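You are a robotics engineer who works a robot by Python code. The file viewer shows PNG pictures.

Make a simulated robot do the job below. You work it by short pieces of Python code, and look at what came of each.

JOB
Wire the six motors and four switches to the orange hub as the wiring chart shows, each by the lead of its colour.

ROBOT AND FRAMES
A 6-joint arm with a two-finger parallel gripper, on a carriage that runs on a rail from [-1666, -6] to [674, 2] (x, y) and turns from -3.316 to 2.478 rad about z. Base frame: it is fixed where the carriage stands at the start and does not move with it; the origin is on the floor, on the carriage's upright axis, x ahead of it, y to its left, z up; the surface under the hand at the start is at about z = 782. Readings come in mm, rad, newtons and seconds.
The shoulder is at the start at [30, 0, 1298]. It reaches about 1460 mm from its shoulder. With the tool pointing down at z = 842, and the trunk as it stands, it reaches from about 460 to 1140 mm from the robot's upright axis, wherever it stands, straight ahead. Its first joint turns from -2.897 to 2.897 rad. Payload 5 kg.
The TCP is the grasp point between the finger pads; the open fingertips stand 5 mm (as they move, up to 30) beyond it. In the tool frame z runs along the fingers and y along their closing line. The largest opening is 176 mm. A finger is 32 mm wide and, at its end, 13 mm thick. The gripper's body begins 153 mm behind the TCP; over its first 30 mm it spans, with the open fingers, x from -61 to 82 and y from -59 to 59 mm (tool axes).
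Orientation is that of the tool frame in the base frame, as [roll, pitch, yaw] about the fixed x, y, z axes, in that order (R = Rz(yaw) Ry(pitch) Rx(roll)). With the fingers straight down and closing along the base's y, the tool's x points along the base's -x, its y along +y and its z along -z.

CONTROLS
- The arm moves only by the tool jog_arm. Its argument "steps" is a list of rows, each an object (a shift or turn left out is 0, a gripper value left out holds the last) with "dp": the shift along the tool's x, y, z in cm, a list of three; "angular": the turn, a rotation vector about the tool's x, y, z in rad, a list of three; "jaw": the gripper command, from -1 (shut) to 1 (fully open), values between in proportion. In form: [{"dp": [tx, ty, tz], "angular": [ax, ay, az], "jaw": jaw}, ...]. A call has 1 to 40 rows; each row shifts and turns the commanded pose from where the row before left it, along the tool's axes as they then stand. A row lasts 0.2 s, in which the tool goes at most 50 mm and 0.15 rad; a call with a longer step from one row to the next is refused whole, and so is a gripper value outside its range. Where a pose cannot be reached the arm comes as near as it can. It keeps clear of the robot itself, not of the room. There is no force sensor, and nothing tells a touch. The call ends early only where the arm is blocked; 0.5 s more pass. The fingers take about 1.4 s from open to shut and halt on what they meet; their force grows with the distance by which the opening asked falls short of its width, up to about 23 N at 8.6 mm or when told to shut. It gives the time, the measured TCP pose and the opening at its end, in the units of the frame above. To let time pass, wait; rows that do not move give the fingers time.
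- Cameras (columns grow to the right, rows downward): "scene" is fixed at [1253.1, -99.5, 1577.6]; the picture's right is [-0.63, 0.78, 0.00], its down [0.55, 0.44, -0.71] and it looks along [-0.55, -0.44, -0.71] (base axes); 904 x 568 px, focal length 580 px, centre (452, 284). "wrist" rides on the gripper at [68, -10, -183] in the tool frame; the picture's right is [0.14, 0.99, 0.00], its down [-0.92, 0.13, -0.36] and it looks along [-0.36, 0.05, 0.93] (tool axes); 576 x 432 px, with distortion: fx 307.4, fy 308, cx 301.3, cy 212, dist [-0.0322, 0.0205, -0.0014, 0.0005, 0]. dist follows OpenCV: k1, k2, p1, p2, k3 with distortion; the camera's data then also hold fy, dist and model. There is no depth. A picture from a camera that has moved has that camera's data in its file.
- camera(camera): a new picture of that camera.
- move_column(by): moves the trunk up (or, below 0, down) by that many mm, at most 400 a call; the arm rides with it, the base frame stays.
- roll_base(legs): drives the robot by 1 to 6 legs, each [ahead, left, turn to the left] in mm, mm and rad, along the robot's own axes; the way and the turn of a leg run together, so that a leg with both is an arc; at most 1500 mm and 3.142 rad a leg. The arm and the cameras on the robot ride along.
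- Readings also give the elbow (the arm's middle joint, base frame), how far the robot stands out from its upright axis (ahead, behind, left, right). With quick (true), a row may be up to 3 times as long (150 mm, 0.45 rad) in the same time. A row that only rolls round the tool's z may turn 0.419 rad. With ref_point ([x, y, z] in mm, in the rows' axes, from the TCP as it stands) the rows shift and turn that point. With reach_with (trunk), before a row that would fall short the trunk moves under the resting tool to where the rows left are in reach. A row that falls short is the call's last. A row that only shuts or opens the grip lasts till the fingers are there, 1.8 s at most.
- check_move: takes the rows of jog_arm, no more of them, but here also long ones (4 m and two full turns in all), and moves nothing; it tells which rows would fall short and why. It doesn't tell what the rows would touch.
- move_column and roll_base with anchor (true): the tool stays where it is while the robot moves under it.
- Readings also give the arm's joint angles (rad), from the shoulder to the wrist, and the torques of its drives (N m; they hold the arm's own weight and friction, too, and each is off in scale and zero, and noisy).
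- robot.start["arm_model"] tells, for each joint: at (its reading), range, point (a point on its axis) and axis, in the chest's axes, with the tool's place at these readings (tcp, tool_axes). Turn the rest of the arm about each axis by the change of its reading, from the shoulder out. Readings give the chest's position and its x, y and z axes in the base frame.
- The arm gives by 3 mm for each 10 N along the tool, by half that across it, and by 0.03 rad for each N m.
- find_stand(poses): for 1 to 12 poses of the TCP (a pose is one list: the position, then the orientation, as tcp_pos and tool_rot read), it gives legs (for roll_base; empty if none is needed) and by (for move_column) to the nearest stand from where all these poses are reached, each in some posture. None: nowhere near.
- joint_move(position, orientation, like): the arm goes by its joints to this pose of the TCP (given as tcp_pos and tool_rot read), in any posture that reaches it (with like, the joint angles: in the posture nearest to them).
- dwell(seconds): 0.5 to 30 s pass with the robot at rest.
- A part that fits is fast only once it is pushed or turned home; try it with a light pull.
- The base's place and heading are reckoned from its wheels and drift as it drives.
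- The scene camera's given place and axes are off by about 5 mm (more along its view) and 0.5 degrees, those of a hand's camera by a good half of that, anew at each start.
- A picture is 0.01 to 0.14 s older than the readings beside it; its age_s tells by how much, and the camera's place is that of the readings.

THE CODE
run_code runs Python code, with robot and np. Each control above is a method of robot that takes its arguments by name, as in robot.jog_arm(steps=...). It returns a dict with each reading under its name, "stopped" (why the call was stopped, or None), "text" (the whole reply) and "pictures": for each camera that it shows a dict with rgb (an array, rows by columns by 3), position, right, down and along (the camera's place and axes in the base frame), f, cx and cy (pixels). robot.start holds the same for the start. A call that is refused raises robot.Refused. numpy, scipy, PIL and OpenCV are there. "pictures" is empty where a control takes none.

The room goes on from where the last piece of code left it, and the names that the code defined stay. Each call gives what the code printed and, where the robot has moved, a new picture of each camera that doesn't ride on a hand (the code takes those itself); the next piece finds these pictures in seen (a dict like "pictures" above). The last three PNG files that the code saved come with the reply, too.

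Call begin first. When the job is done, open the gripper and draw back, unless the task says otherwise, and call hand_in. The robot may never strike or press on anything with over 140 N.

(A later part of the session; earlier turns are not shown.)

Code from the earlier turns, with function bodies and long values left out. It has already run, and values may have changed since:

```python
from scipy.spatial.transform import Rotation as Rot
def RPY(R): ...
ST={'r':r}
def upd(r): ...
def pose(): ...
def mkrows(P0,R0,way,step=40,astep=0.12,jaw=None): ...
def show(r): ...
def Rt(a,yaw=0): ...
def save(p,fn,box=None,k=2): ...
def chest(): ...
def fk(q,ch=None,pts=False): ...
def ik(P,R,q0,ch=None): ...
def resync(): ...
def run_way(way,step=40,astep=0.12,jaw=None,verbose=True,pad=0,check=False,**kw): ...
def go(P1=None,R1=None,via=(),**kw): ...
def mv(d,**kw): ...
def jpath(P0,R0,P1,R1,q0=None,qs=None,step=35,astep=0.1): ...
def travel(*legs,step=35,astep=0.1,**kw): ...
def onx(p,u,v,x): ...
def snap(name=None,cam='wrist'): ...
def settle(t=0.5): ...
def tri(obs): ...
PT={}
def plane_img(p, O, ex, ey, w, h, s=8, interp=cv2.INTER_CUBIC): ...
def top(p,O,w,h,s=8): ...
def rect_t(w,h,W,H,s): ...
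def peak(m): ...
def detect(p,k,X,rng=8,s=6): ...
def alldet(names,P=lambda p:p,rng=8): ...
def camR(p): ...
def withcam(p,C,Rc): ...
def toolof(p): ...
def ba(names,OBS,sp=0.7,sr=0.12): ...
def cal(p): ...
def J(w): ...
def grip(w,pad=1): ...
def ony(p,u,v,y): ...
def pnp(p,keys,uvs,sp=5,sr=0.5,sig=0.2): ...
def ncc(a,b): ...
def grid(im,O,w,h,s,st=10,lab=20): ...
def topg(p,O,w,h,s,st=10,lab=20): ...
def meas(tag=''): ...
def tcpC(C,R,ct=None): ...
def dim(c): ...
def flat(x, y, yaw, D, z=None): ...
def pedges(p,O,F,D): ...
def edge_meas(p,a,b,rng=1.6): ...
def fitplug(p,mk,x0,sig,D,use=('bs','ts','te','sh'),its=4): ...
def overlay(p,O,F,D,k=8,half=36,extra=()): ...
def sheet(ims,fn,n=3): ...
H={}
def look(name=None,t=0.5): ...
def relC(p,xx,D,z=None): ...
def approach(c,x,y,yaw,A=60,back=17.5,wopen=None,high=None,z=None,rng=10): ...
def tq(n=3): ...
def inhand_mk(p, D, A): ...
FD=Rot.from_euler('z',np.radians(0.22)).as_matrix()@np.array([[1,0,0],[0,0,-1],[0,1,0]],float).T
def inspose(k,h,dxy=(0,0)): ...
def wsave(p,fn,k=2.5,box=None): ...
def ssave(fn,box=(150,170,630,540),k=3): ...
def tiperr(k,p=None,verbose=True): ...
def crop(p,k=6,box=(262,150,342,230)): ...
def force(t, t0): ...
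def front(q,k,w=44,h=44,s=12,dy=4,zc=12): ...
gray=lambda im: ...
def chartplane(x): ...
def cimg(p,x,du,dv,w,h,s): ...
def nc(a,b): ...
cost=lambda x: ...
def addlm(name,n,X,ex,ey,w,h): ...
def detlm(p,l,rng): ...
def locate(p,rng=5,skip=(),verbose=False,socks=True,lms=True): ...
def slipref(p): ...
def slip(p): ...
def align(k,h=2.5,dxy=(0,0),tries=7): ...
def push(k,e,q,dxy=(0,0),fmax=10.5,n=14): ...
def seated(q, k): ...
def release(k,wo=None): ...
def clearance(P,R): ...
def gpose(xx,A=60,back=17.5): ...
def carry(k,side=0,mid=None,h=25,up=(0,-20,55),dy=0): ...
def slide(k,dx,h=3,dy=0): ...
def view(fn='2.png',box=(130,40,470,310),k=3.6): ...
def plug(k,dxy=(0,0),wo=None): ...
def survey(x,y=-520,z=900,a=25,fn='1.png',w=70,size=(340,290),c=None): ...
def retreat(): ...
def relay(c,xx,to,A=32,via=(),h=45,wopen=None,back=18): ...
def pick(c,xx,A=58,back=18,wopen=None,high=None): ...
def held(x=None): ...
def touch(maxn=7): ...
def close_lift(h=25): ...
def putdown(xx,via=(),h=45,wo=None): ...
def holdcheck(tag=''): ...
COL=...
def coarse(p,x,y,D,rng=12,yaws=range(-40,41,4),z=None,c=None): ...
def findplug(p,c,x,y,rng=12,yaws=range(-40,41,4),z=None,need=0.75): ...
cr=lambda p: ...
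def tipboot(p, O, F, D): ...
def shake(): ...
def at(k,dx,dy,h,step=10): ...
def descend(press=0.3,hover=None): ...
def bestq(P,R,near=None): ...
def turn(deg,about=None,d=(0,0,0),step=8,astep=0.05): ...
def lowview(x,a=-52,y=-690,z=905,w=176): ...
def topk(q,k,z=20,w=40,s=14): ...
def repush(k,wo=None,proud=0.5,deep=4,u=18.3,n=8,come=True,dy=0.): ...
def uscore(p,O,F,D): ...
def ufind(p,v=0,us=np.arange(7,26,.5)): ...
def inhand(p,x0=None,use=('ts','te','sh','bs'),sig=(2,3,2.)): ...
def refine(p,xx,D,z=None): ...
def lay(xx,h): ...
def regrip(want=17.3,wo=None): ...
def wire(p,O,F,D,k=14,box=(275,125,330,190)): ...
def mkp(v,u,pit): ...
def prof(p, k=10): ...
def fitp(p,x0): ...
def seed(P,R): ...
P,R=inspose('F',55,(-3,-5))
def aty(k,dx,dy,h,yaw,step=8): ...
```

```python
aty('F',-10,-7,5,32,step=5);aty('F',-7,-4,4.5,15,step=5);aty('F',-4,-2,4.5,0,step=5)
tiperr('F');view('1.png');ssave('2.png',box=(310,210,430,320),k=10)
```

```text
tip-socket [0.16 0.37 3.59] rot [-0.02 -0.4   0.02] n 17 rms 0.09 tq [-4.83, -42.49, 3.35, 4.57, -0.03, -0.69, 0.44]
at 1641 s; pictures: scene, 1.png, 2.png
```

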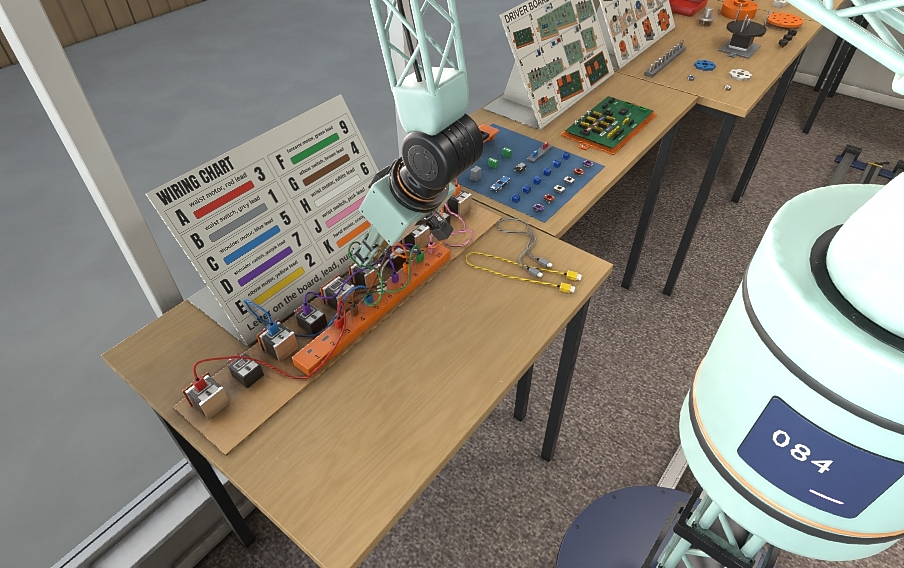

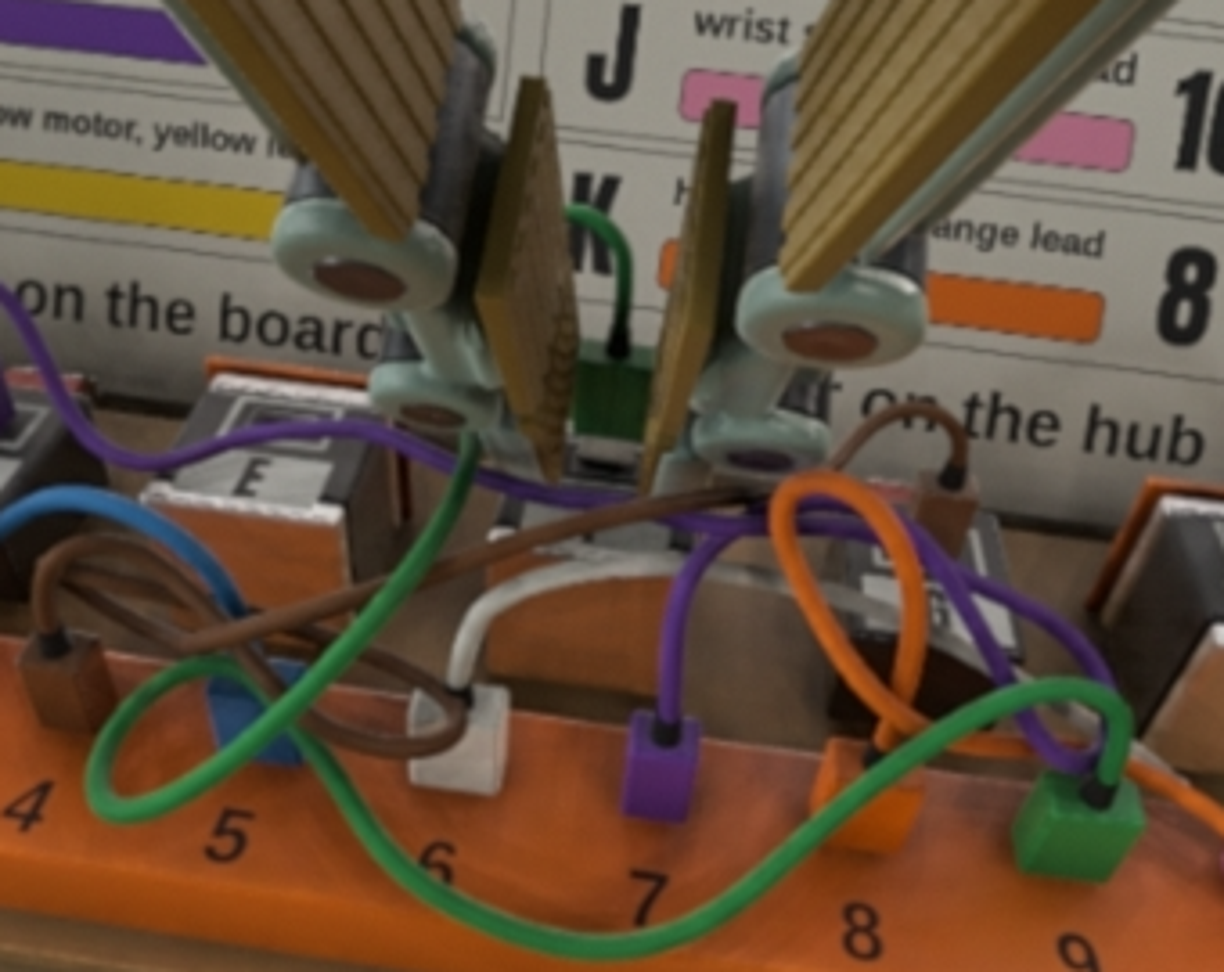

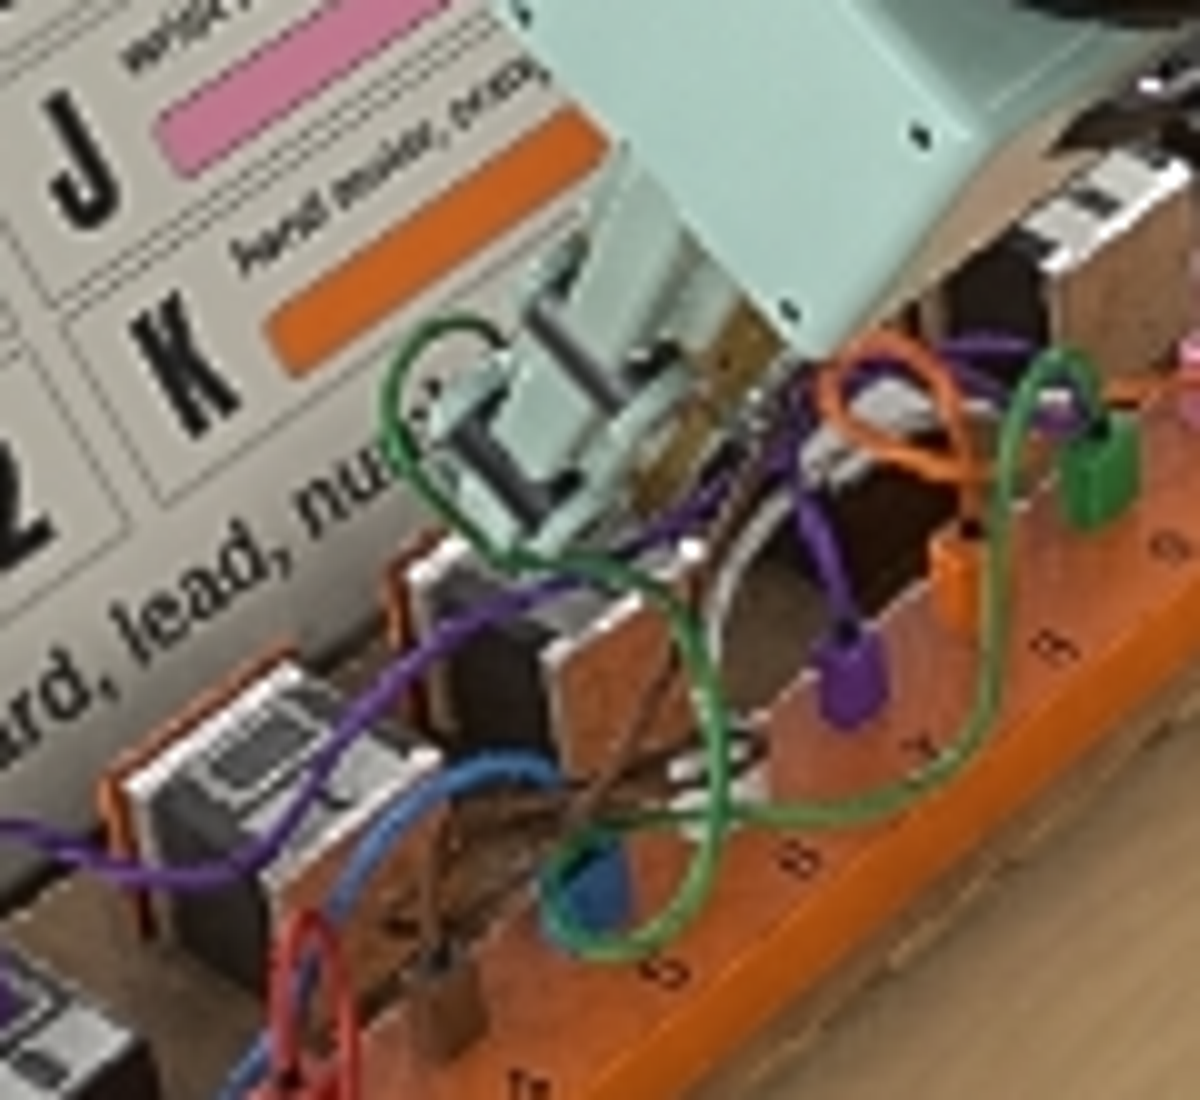

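```python
st=plug('F',wo=22);print(st)
view('2.png');ssave('3.png',box=(310,210,430,320),k=10)
```

```text
aligned after 6 [-0.13  0.45  2.54] rot [ 0.39 -0.1   0.03] n 16 rms 0.09
  cmd 1.0 tip [0.24 0.62 1.2 ] slip -0.0 (0.99) depth 1.2 F [ 0.9  1.9 -0. ] n 15
  cmd -0.5 tip [0.04 0.51 0.23] slip -0.0 (0.99) depth 0.2 F [-0.6  3.6  3. ] n 15
  cmd -2.0 tip [-0.04 -0.22 -0.53] slip 0.0 (0.99) depth -0.5 F [-1.1  1.4  1.8] n 14
  cmd -3.5 tip [-0.07 -0.89 -1.15] slip 0.1 (0.99) depth -1.1 F [0.3 2.1 3.7] n 12
  cmd -5.0 tip [-0.06 -0.83 -2.29] slip 0.1 (0.99) depth -2.2 F [ 0.3 -0.5  4.1] n 13
  cmd -6.5 tip [-0.01 -0.82 -4.28] slip -0.1 (0.98) depth -4.4 F [ 0.1 -4.3  1.6] n 12
  cmd -8.0 tip [-0.24 -0.71 -5.86] slip 0.1 (0.99) depth -5.7 F [ 2.1 -4.6  0.6] n 12
  cmd -9.5 tip [-0.27 -0.64 -6.81] slip 0.1 (0.99) depth -6.7 F [ 0.3 -4.3  3.6] n 12
  cmd -11.0 tip [-0.26 -0.51 -7.02] slip 0.2 (0.99) depth -6.8 F [ 1.5 -7.2  2.9] n 12
  cmd -12.5 tip [-0.35 -0.14 -7.23] slip 0.3 (0.98) depth -7.0 F [ 1.9 -8.1  3. ] n 12
  cmd -14.0 tip [-0.4   0.25 -7.51] slip 0.4 (0.98) depth -7.1 F [ 2.5 -7.2  5.4] n 12
  -> home
  released; seat [-1.26, 17, 0.38, 11]
  seat [-1.13, 22, 0.22, 11]
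home
at 1671 s; pictures: scene, 1.png, 2.png, 3.png
```

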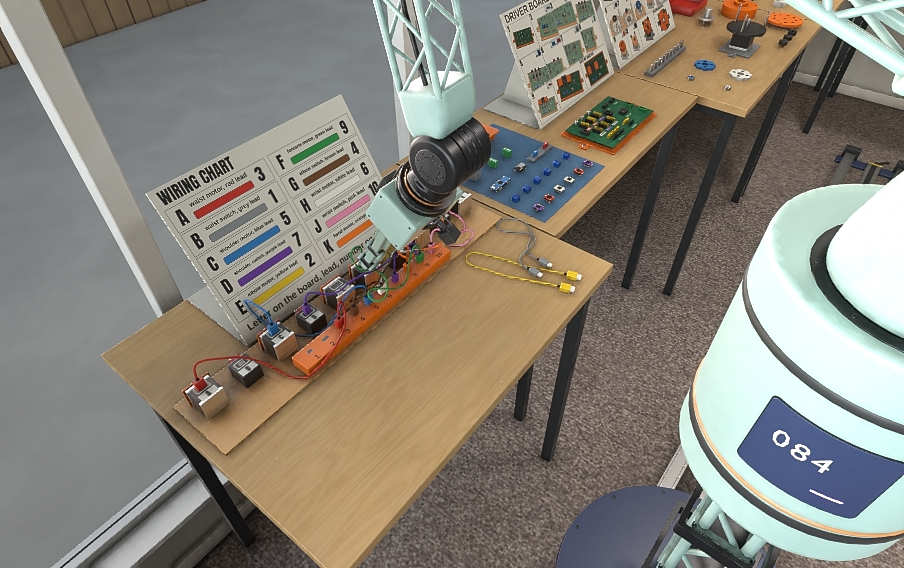

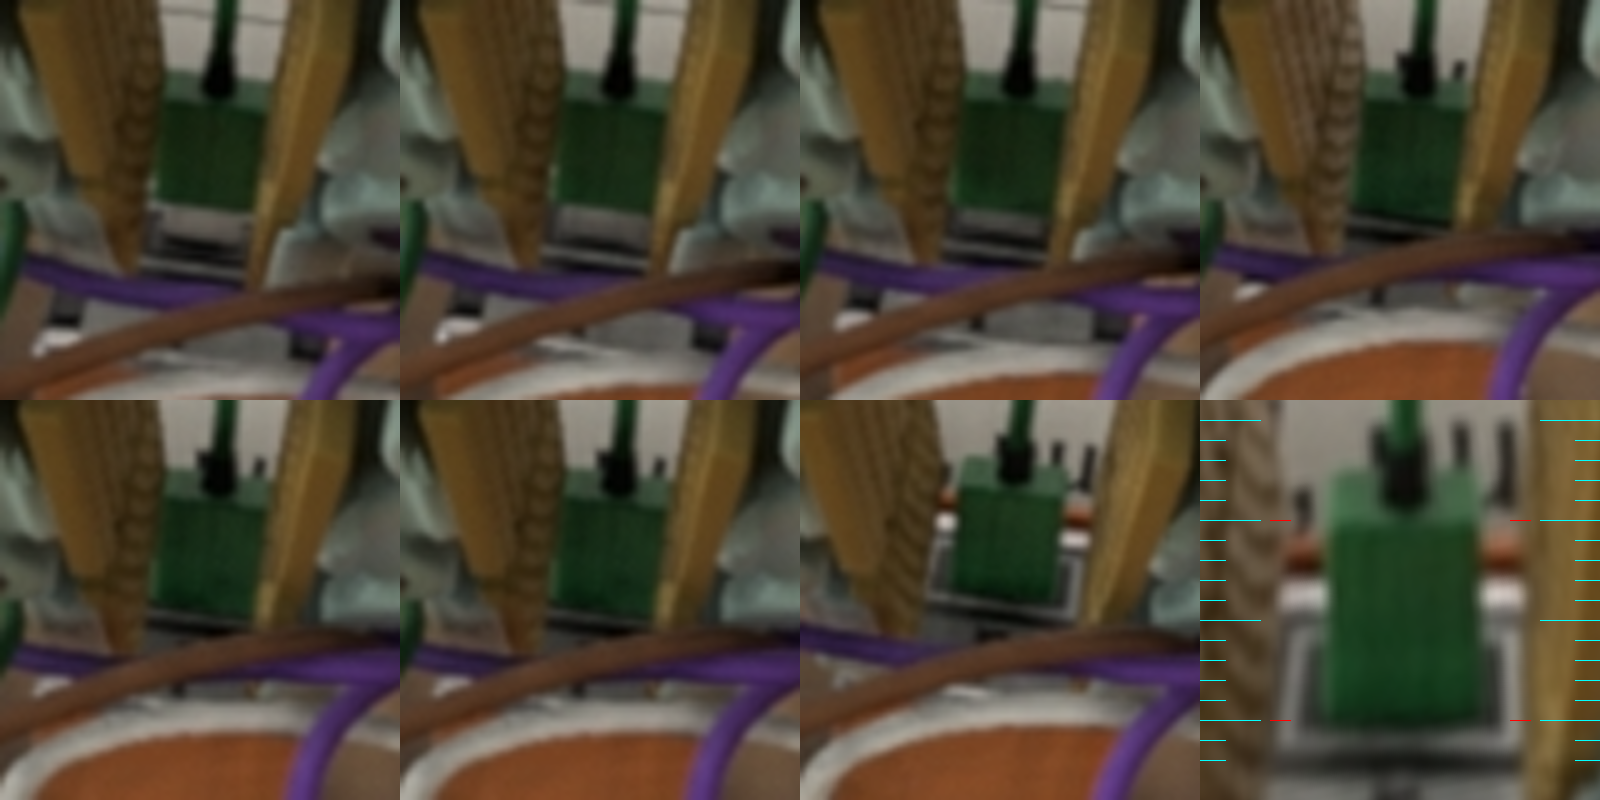

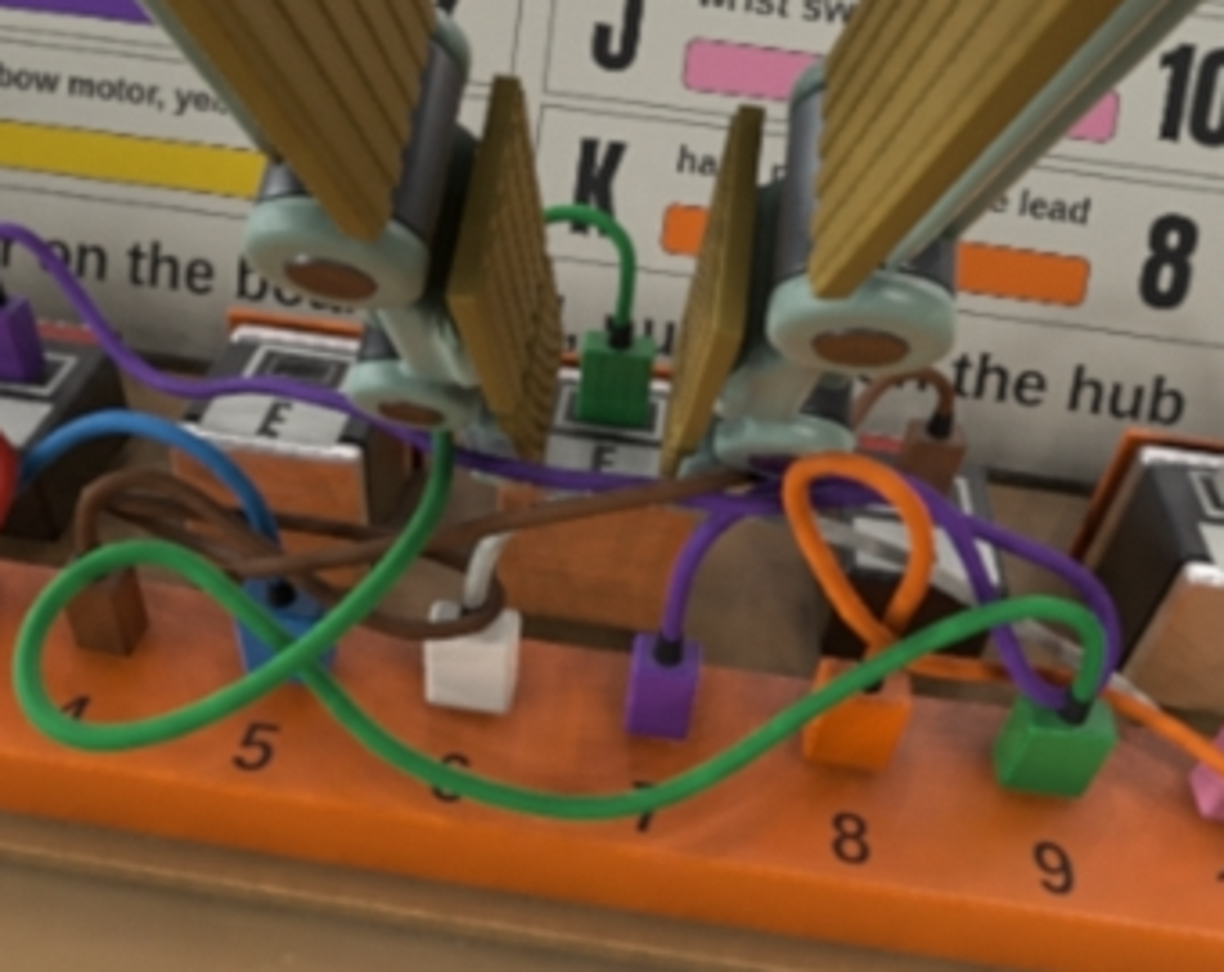

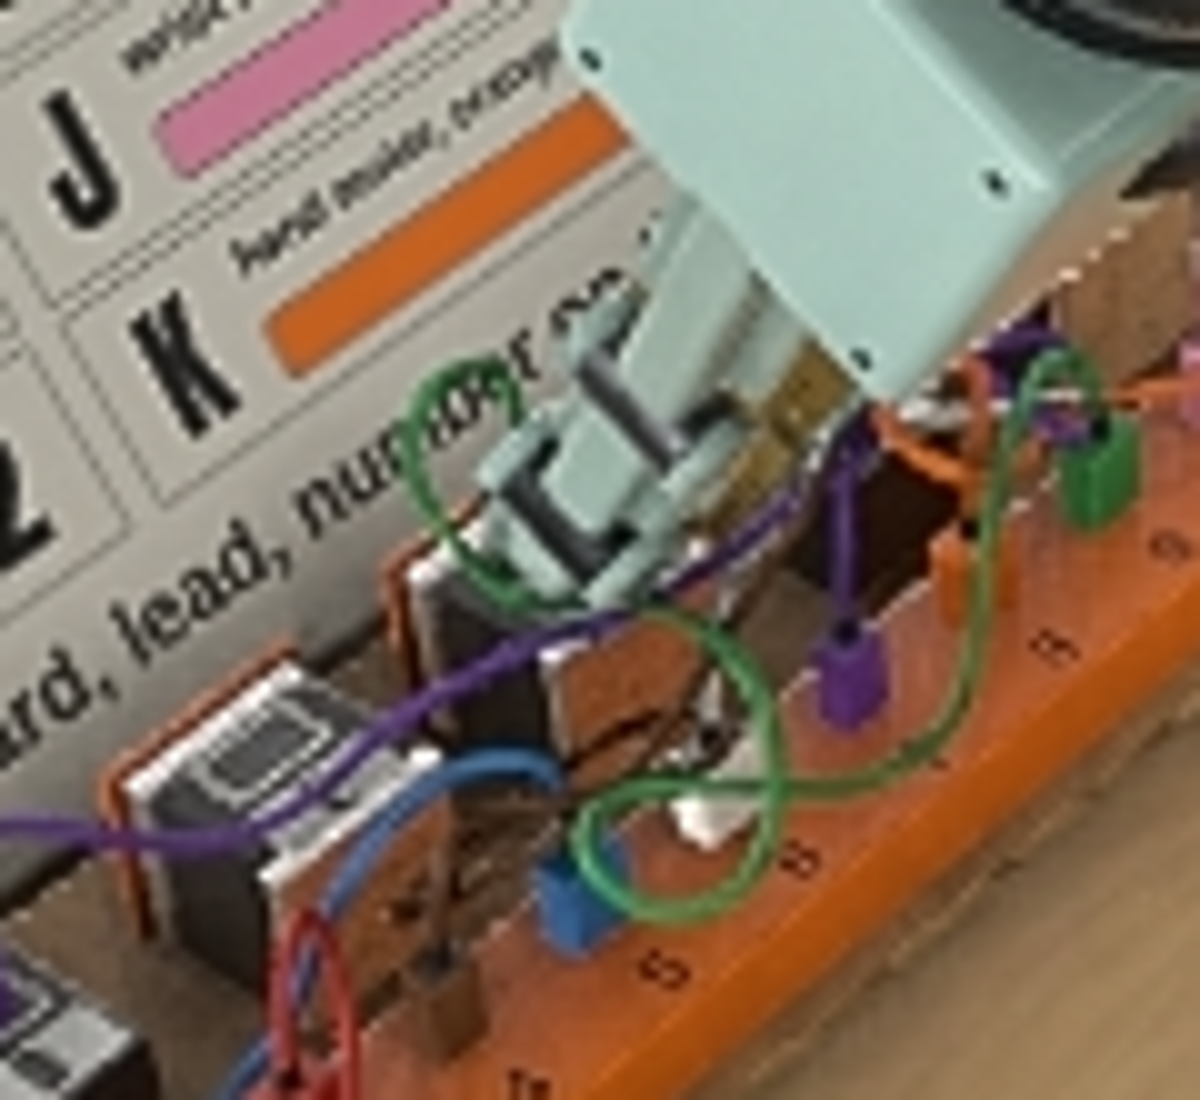

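```python
mv([0,3,30],step=8,verbose=False);mv([0,15,45],step=15,verbose=False);view('3.png')
p=survey(500,y=-520,z=890,a=22,w=176,c=[490,-520,789],size=(240,290),fn='1.png')
s1=findplug(p,'grey',500,-491,need=.5);s2=findplug(p,'grey',465,-491,need=.5);y1=findplug(p,'yellow',497,-420);y2=findplug(p,'yellow',460,-427)
for t in(s1,s2,y1,y2): print(t[0],t[2])
s1,s2,y1,y2=[t[0] for t in(s1,s2,y1,y2)]
ssave('2.png')
```

```text
[ 500.1  -491.43   -0.52] 1.7451456
[ 464.25 -491.2    -1.08] 1.754258
[ 497.15 -420.69   19.71] 1.3156651
[ 459.81 -427.7    19.14] 1.255752
at 1678 s; pictures: scene, 3.png, 1.png, 2.png
```

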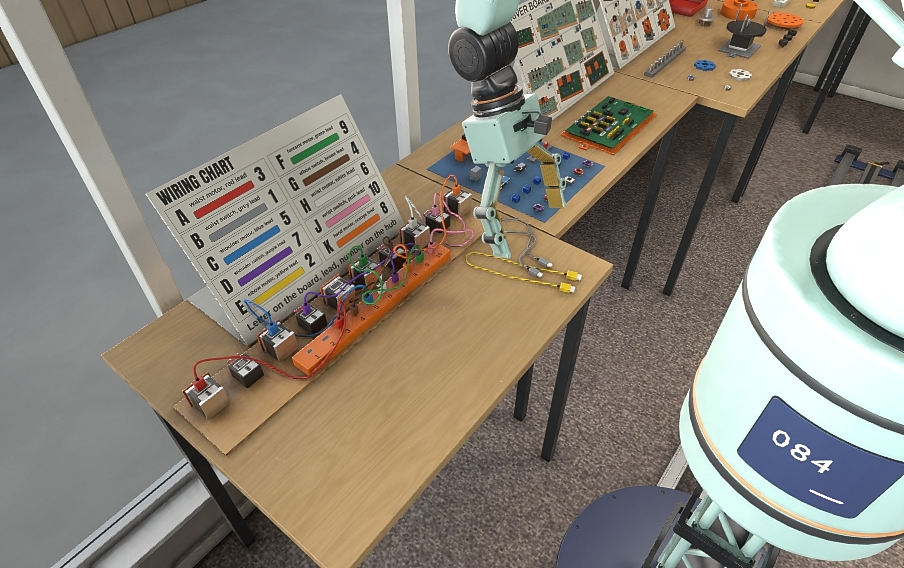

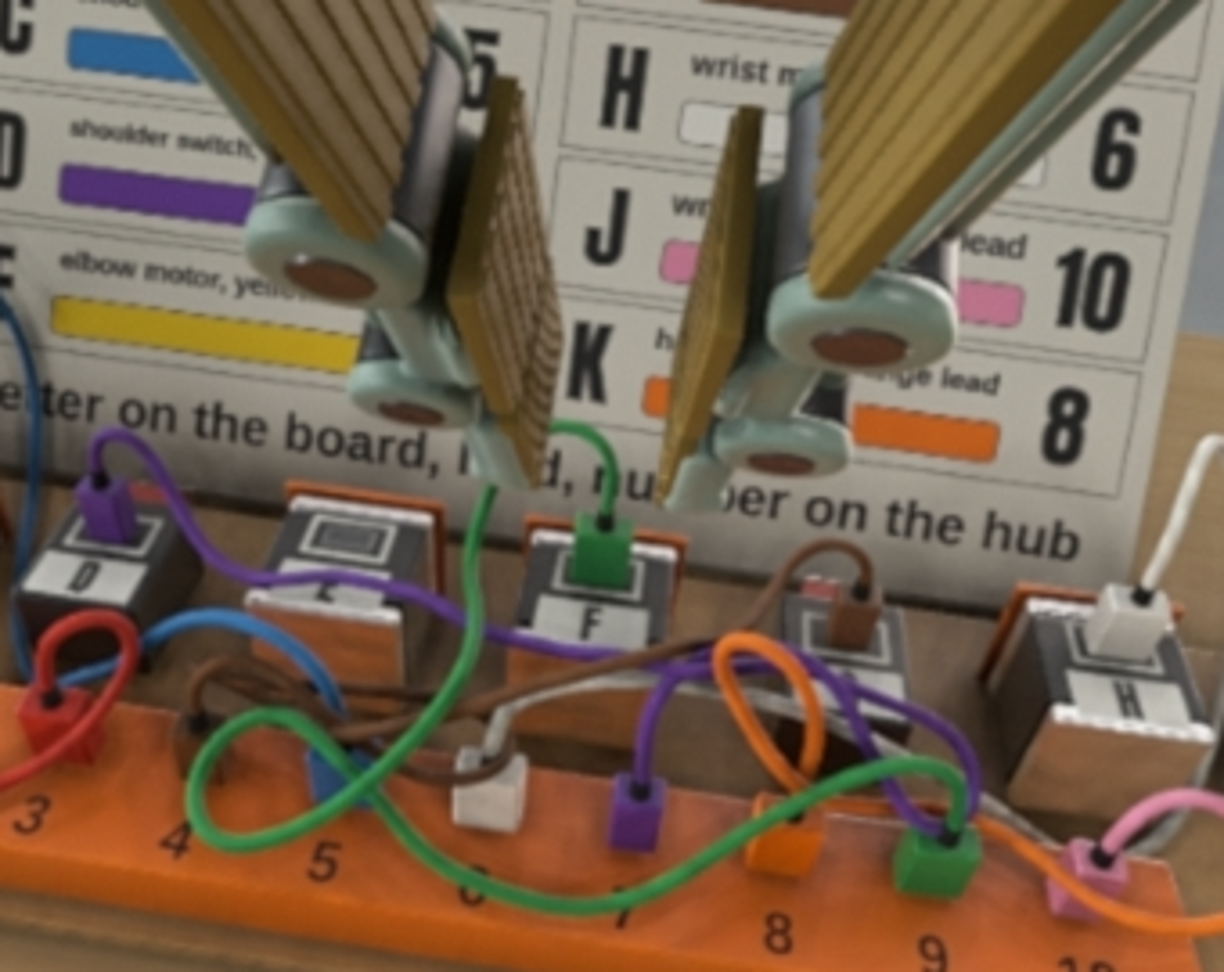

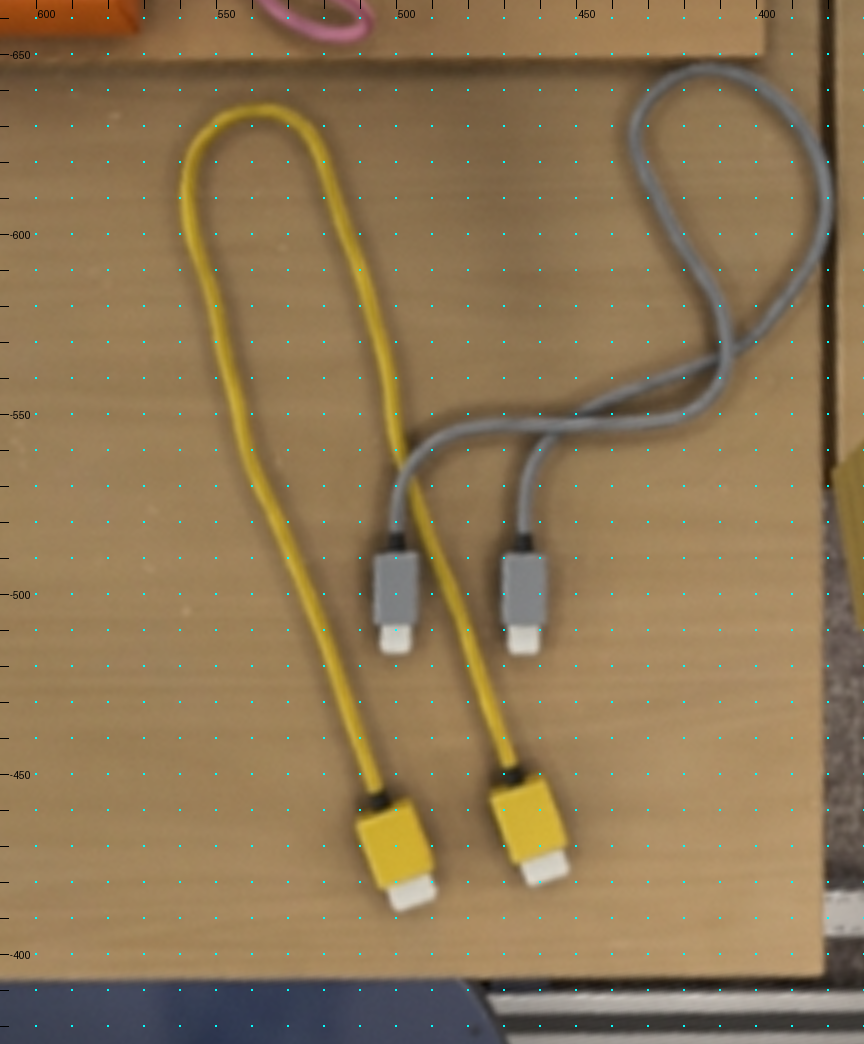

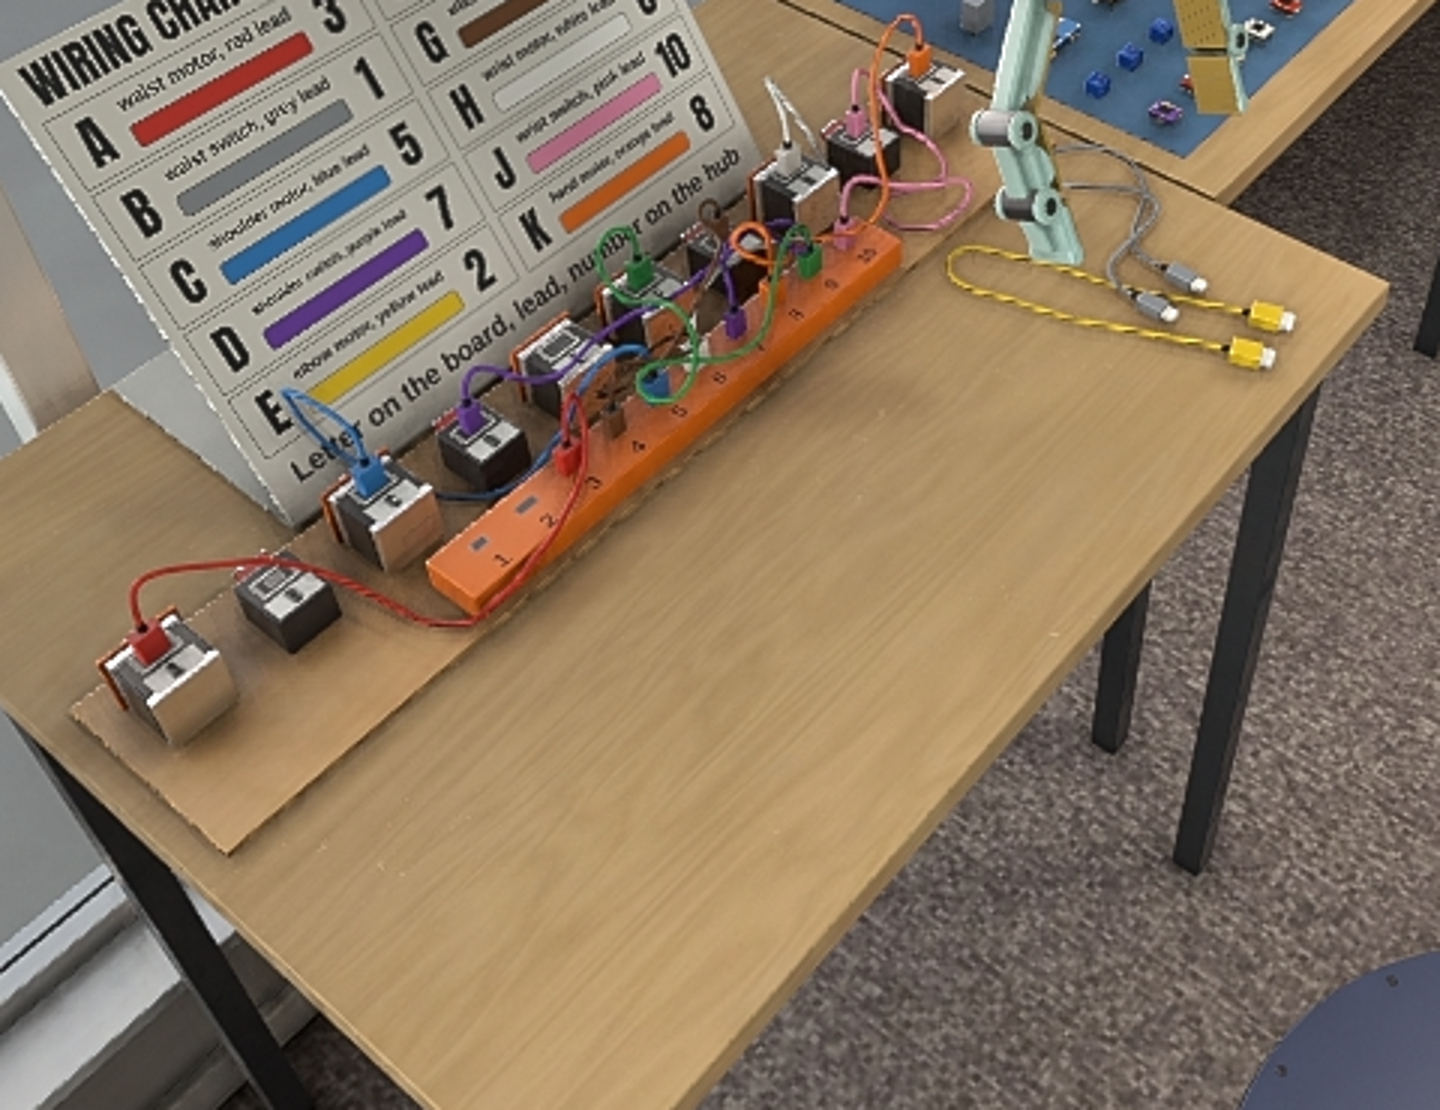

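```python
COL['grey']
_findplug=findplug
def findplug(p,c,x,y,rng=12,yaws=range(-40,41,4),z=None,need=0.75): return _findplug(p,c,x,y,rng,yaws,z,min(need,.6) if c=='grey' else need)
approach('grey',*s1,A=20,back=16,wopen=19,high=30);x=descend(hover=4.9)
p=view('2.png',box=(220,100,380,240),k=7)
xx=H['xx'];d,ye=relC(p,xx,H['D']);print(d,ye)
assert abs(d[0])<2 and 3.3<d[2]<6
print(grip(0,2));assert abs(ST['r']['width']-12)<1
mv([0,0,20],step=6,verbose=False);print(ST['r']['width'])
turn(-12,d=(-74,0,0),step=10);mv([0,0,-19],step=5,verbose=False);print(ST['r']['width'])
grip(22,2);mv([0,0,40],step=10,verbose=False)
p=survey(500,y=-520,z=890,a=22,w=176,c=[490,-520,789],size=(240,290),fn='1.png')
```

```text
plug [ 499.73 -491.33   -0.56] score 1.65 res [0.27, 0.24, 0.04, -0.02, -0.07, -0.21, -0.15, -0.02, 0.03, -0.14] relC (array([  2.49, -13.83,  29.22]), np.float64(0.22700287545208198))
  plug [ 500.75 -491.9    -0.62] C rel [  0.46 -16.53  17.42] yaw err 0.3
  plug [ 500.18 -491.71   -1.46] C rel [ -0.05 -16.     8.46] yaw err 1.1
  down: plug [ 500.47 -492.11   -1.58] C rel [  0.64 -15.29   5.22] 0.192229609999349 in hand [-0.76 14.91  0.05]
[  0.64 -15.2    5.27] 0.1950166617494976
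12.1
12.1
12.1
at 1696 s; pictures: scene, 2.png, 1.png
```

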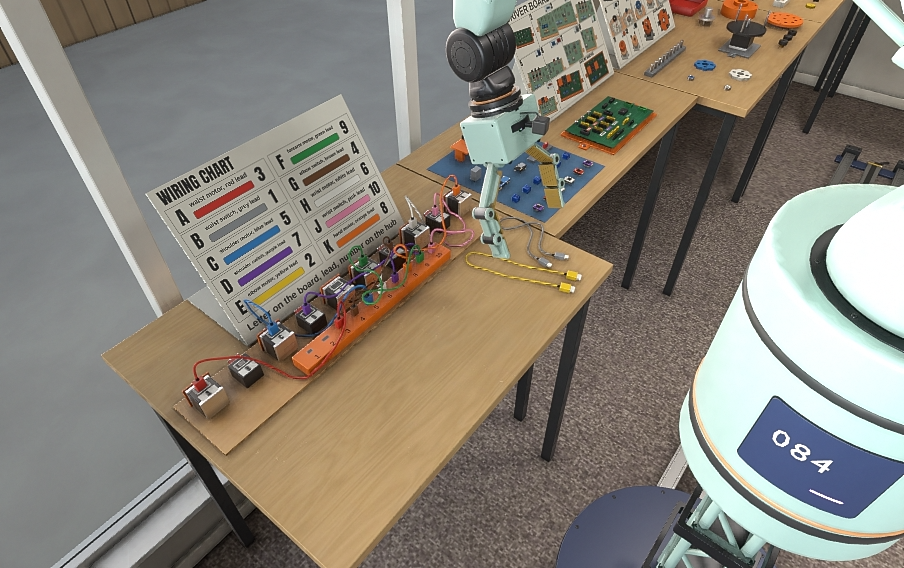

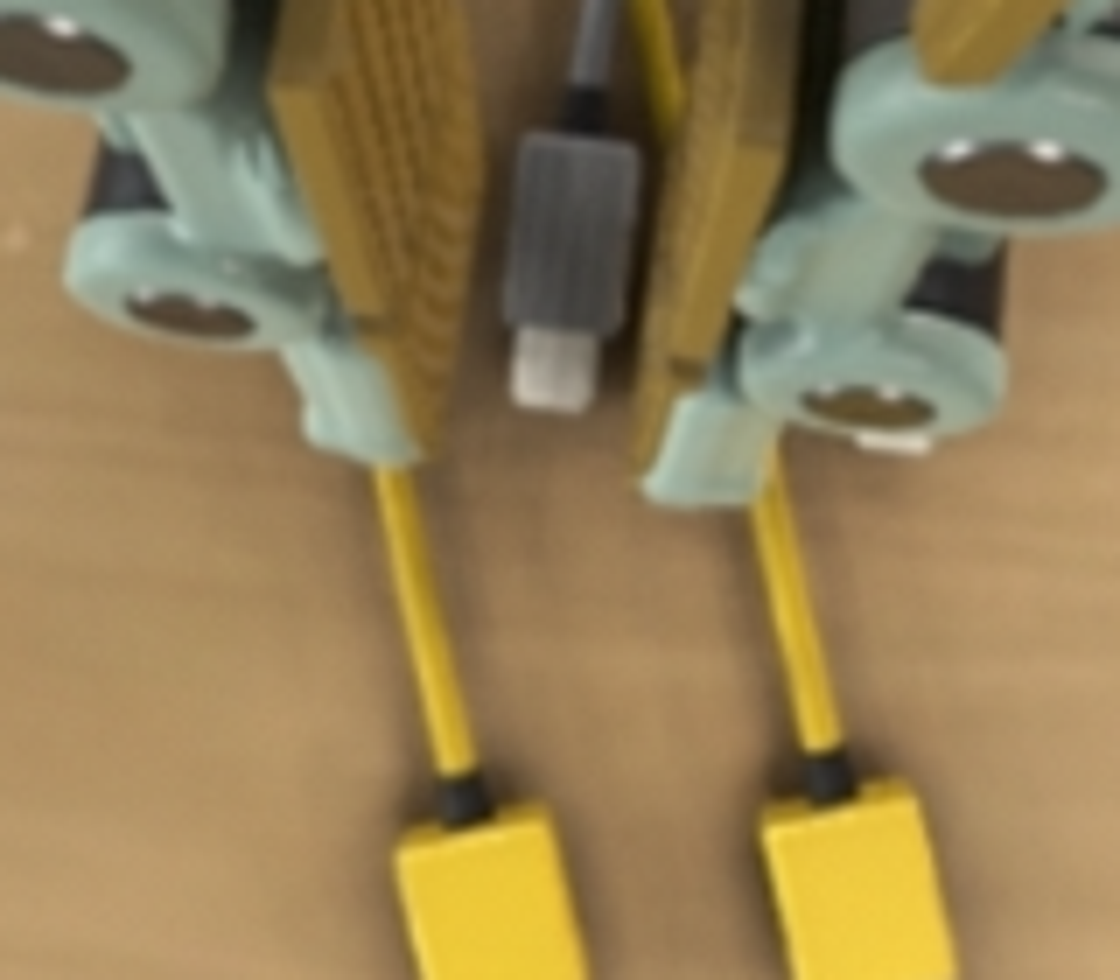

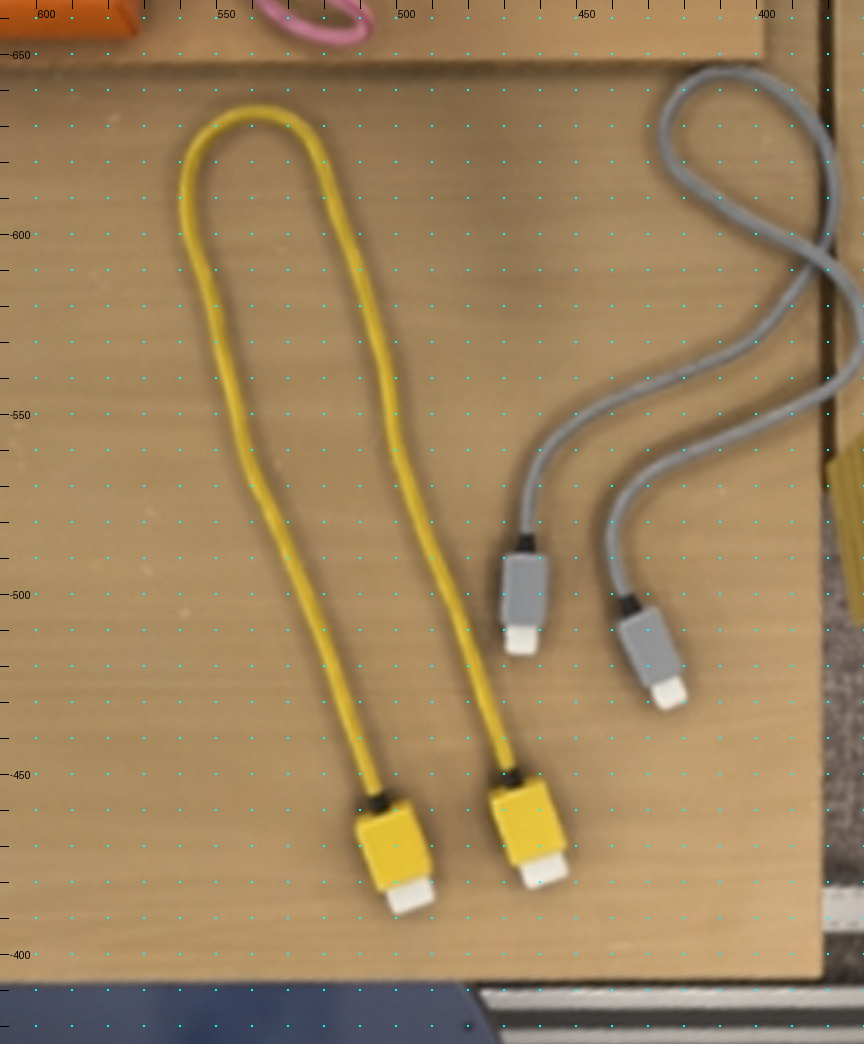

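```python
y1=findplug(p,'yellow',497,-420)[0]
y1=relay('yellow',y1,[900,-440,-10],A=32,via=[[600,-455,0],[800,-455,-10]],h=25,wopen=23,back=17)
p=survey(740,y=-500,z=930,a=25,w=176,c=[740,-520,789],size=(460,290),fn='2.png')
```

```text
plug [ 497.21 -420.74   19.52] score 1.37 res [0.23, 0.33, 0.23, 0.04, -0.01, -0.25, -0.24, -0.28, -0.09, 0.12] relC (array([  1.8 , -16.48,  30.72]), np.float64(-0.0036652155652499665))
  plug [ 497.56 -420.01   19.3 ] C rel [  1.19 -17.84  12.23] yaw err 0.1
  plug [ 497.92 -419.85   19.29] C rel [  0.63 -15.51   3.28] yaw err 0.2
  touch after 0 F [0.7 0.1 3.5]
  down: plug [ 497.19 -420.02   19.32] C rel [ -0.33 -17.13  -0.21] 0.12496050958144941 in hand [ 0.38 17.19 -0.25]
  shut w 15.9 [-0.08 17.16 -0.43]
  lifted w 15.9 [-0.1  17.15 -0.37] [1.2, -0.23, 0.31, 0.1, -0.04, 0.04, 0.03, -0.31, -0.17, 0.2]
  laid [ 906.79 -442.72  -48.85] score 1.43
at 1722 s; pictures: scene, 1.png, 2.png
```

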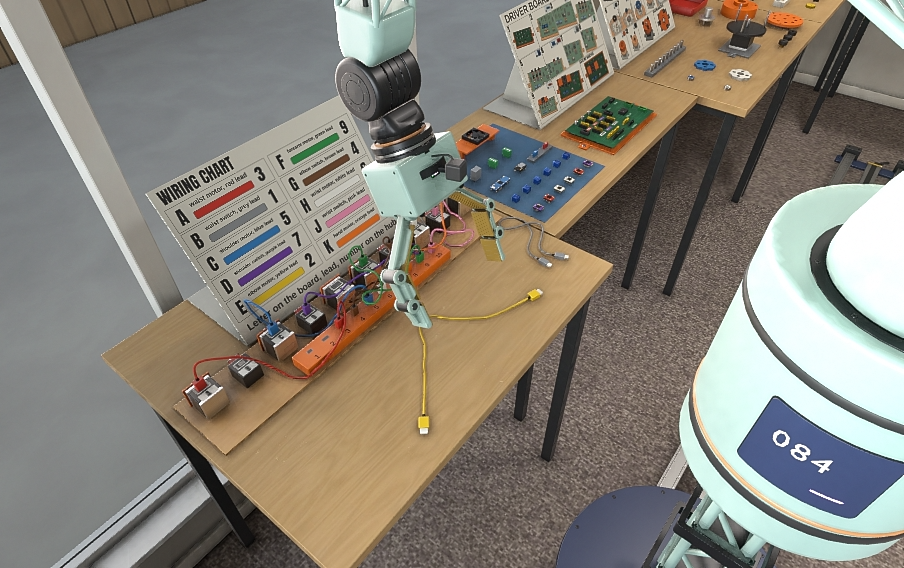

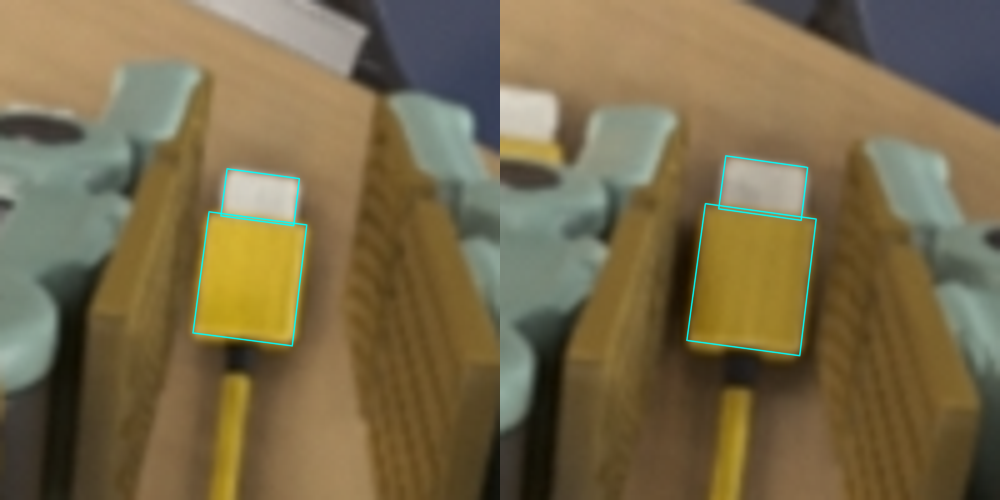

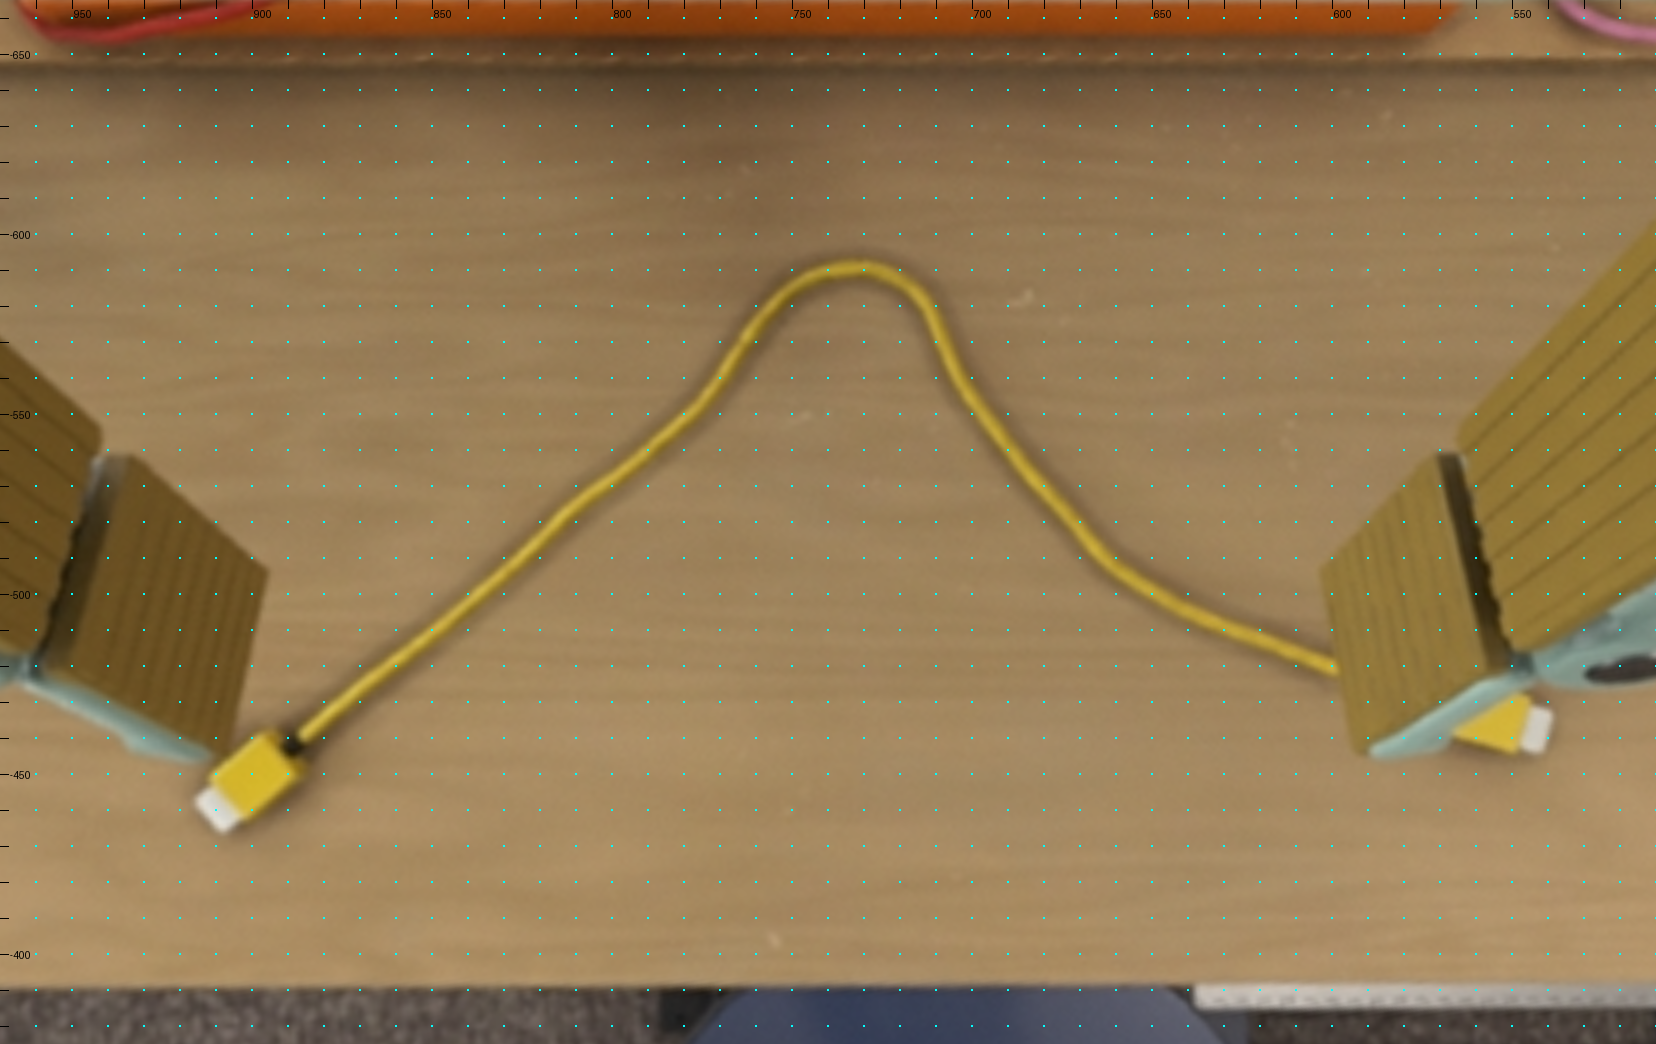

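```python
p=survey(590,y=-490,z=900,a=22,w=176,c=[580,-520,789],size=(240,290),fn='2.png')
y2=findplug(p,'yellow',547,-464,12,range(55,100,3))[0];print(y2)
P,R=gpose(y2,32,17);print(bestq(P,R),seed(P,R))
travel(([570,-480,890],Rt(28,40)),jaw=J(26),verbose=False)
y2=relay('yellow',y2,[852,-432,0],A=32,via=[[700,-455,40]],h=25,wopen=24,back=17)
p=survey(870,y=-500,z=900,a=25,w=176,c=[860,-520,789],size=(300,290),fn='2.png')
```

```text
[ 546.42 -464.13   73.9 ]
[array([ 1.47,  1.22,  0.  ,  2.24, -1.73,  0.52,  0.62]), array([ 1.47,  1.22,  0.  ,  2.24,  1.41, -0.52, -2.53])] [ 1.47  1.22  0.    2.24 -1.73  0.52  0.62]
plug [ 546.52 -463.82   73.85] score 1.37 res [0.28, 0.11, 0.28, -0.13, 0.11, -0.26, -0.14, -0.24, 0.14, -0.16] relC (array([  1.51, -18.43,  30.08]), np.float64(0.23455934834420106))
  plug [ 547.1  -463.61   73.88] C rel [  0.65 -18.34  11.48] yaw err 0.2
  plug [ 547.   -463.33   73.89] C rel [  0.29 -17.53   4.46] yaw err 0.1
  touch after 0 F [ 0.8 -0.8  4.6]
  down: plug [ 546.04 -464.15   73.89] C rel [  0.3  -16.54  -0.02] 0.16713739595167648 in hand [-0.22 16.55 -0.24]
  shut w 16.0 [ 0.01 16.89  0.13]
  lifted w 16.0 [ 0.02 16.86  0.22] [-0.08, -0.16, 0.23, -0.14, -0.03, -0.1, -0.04, -0.1]
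  laid [ 855.38 -429.63  -10.29] score 1.39
at 1751 s; pictures: scene, 1.png, 2.png
```

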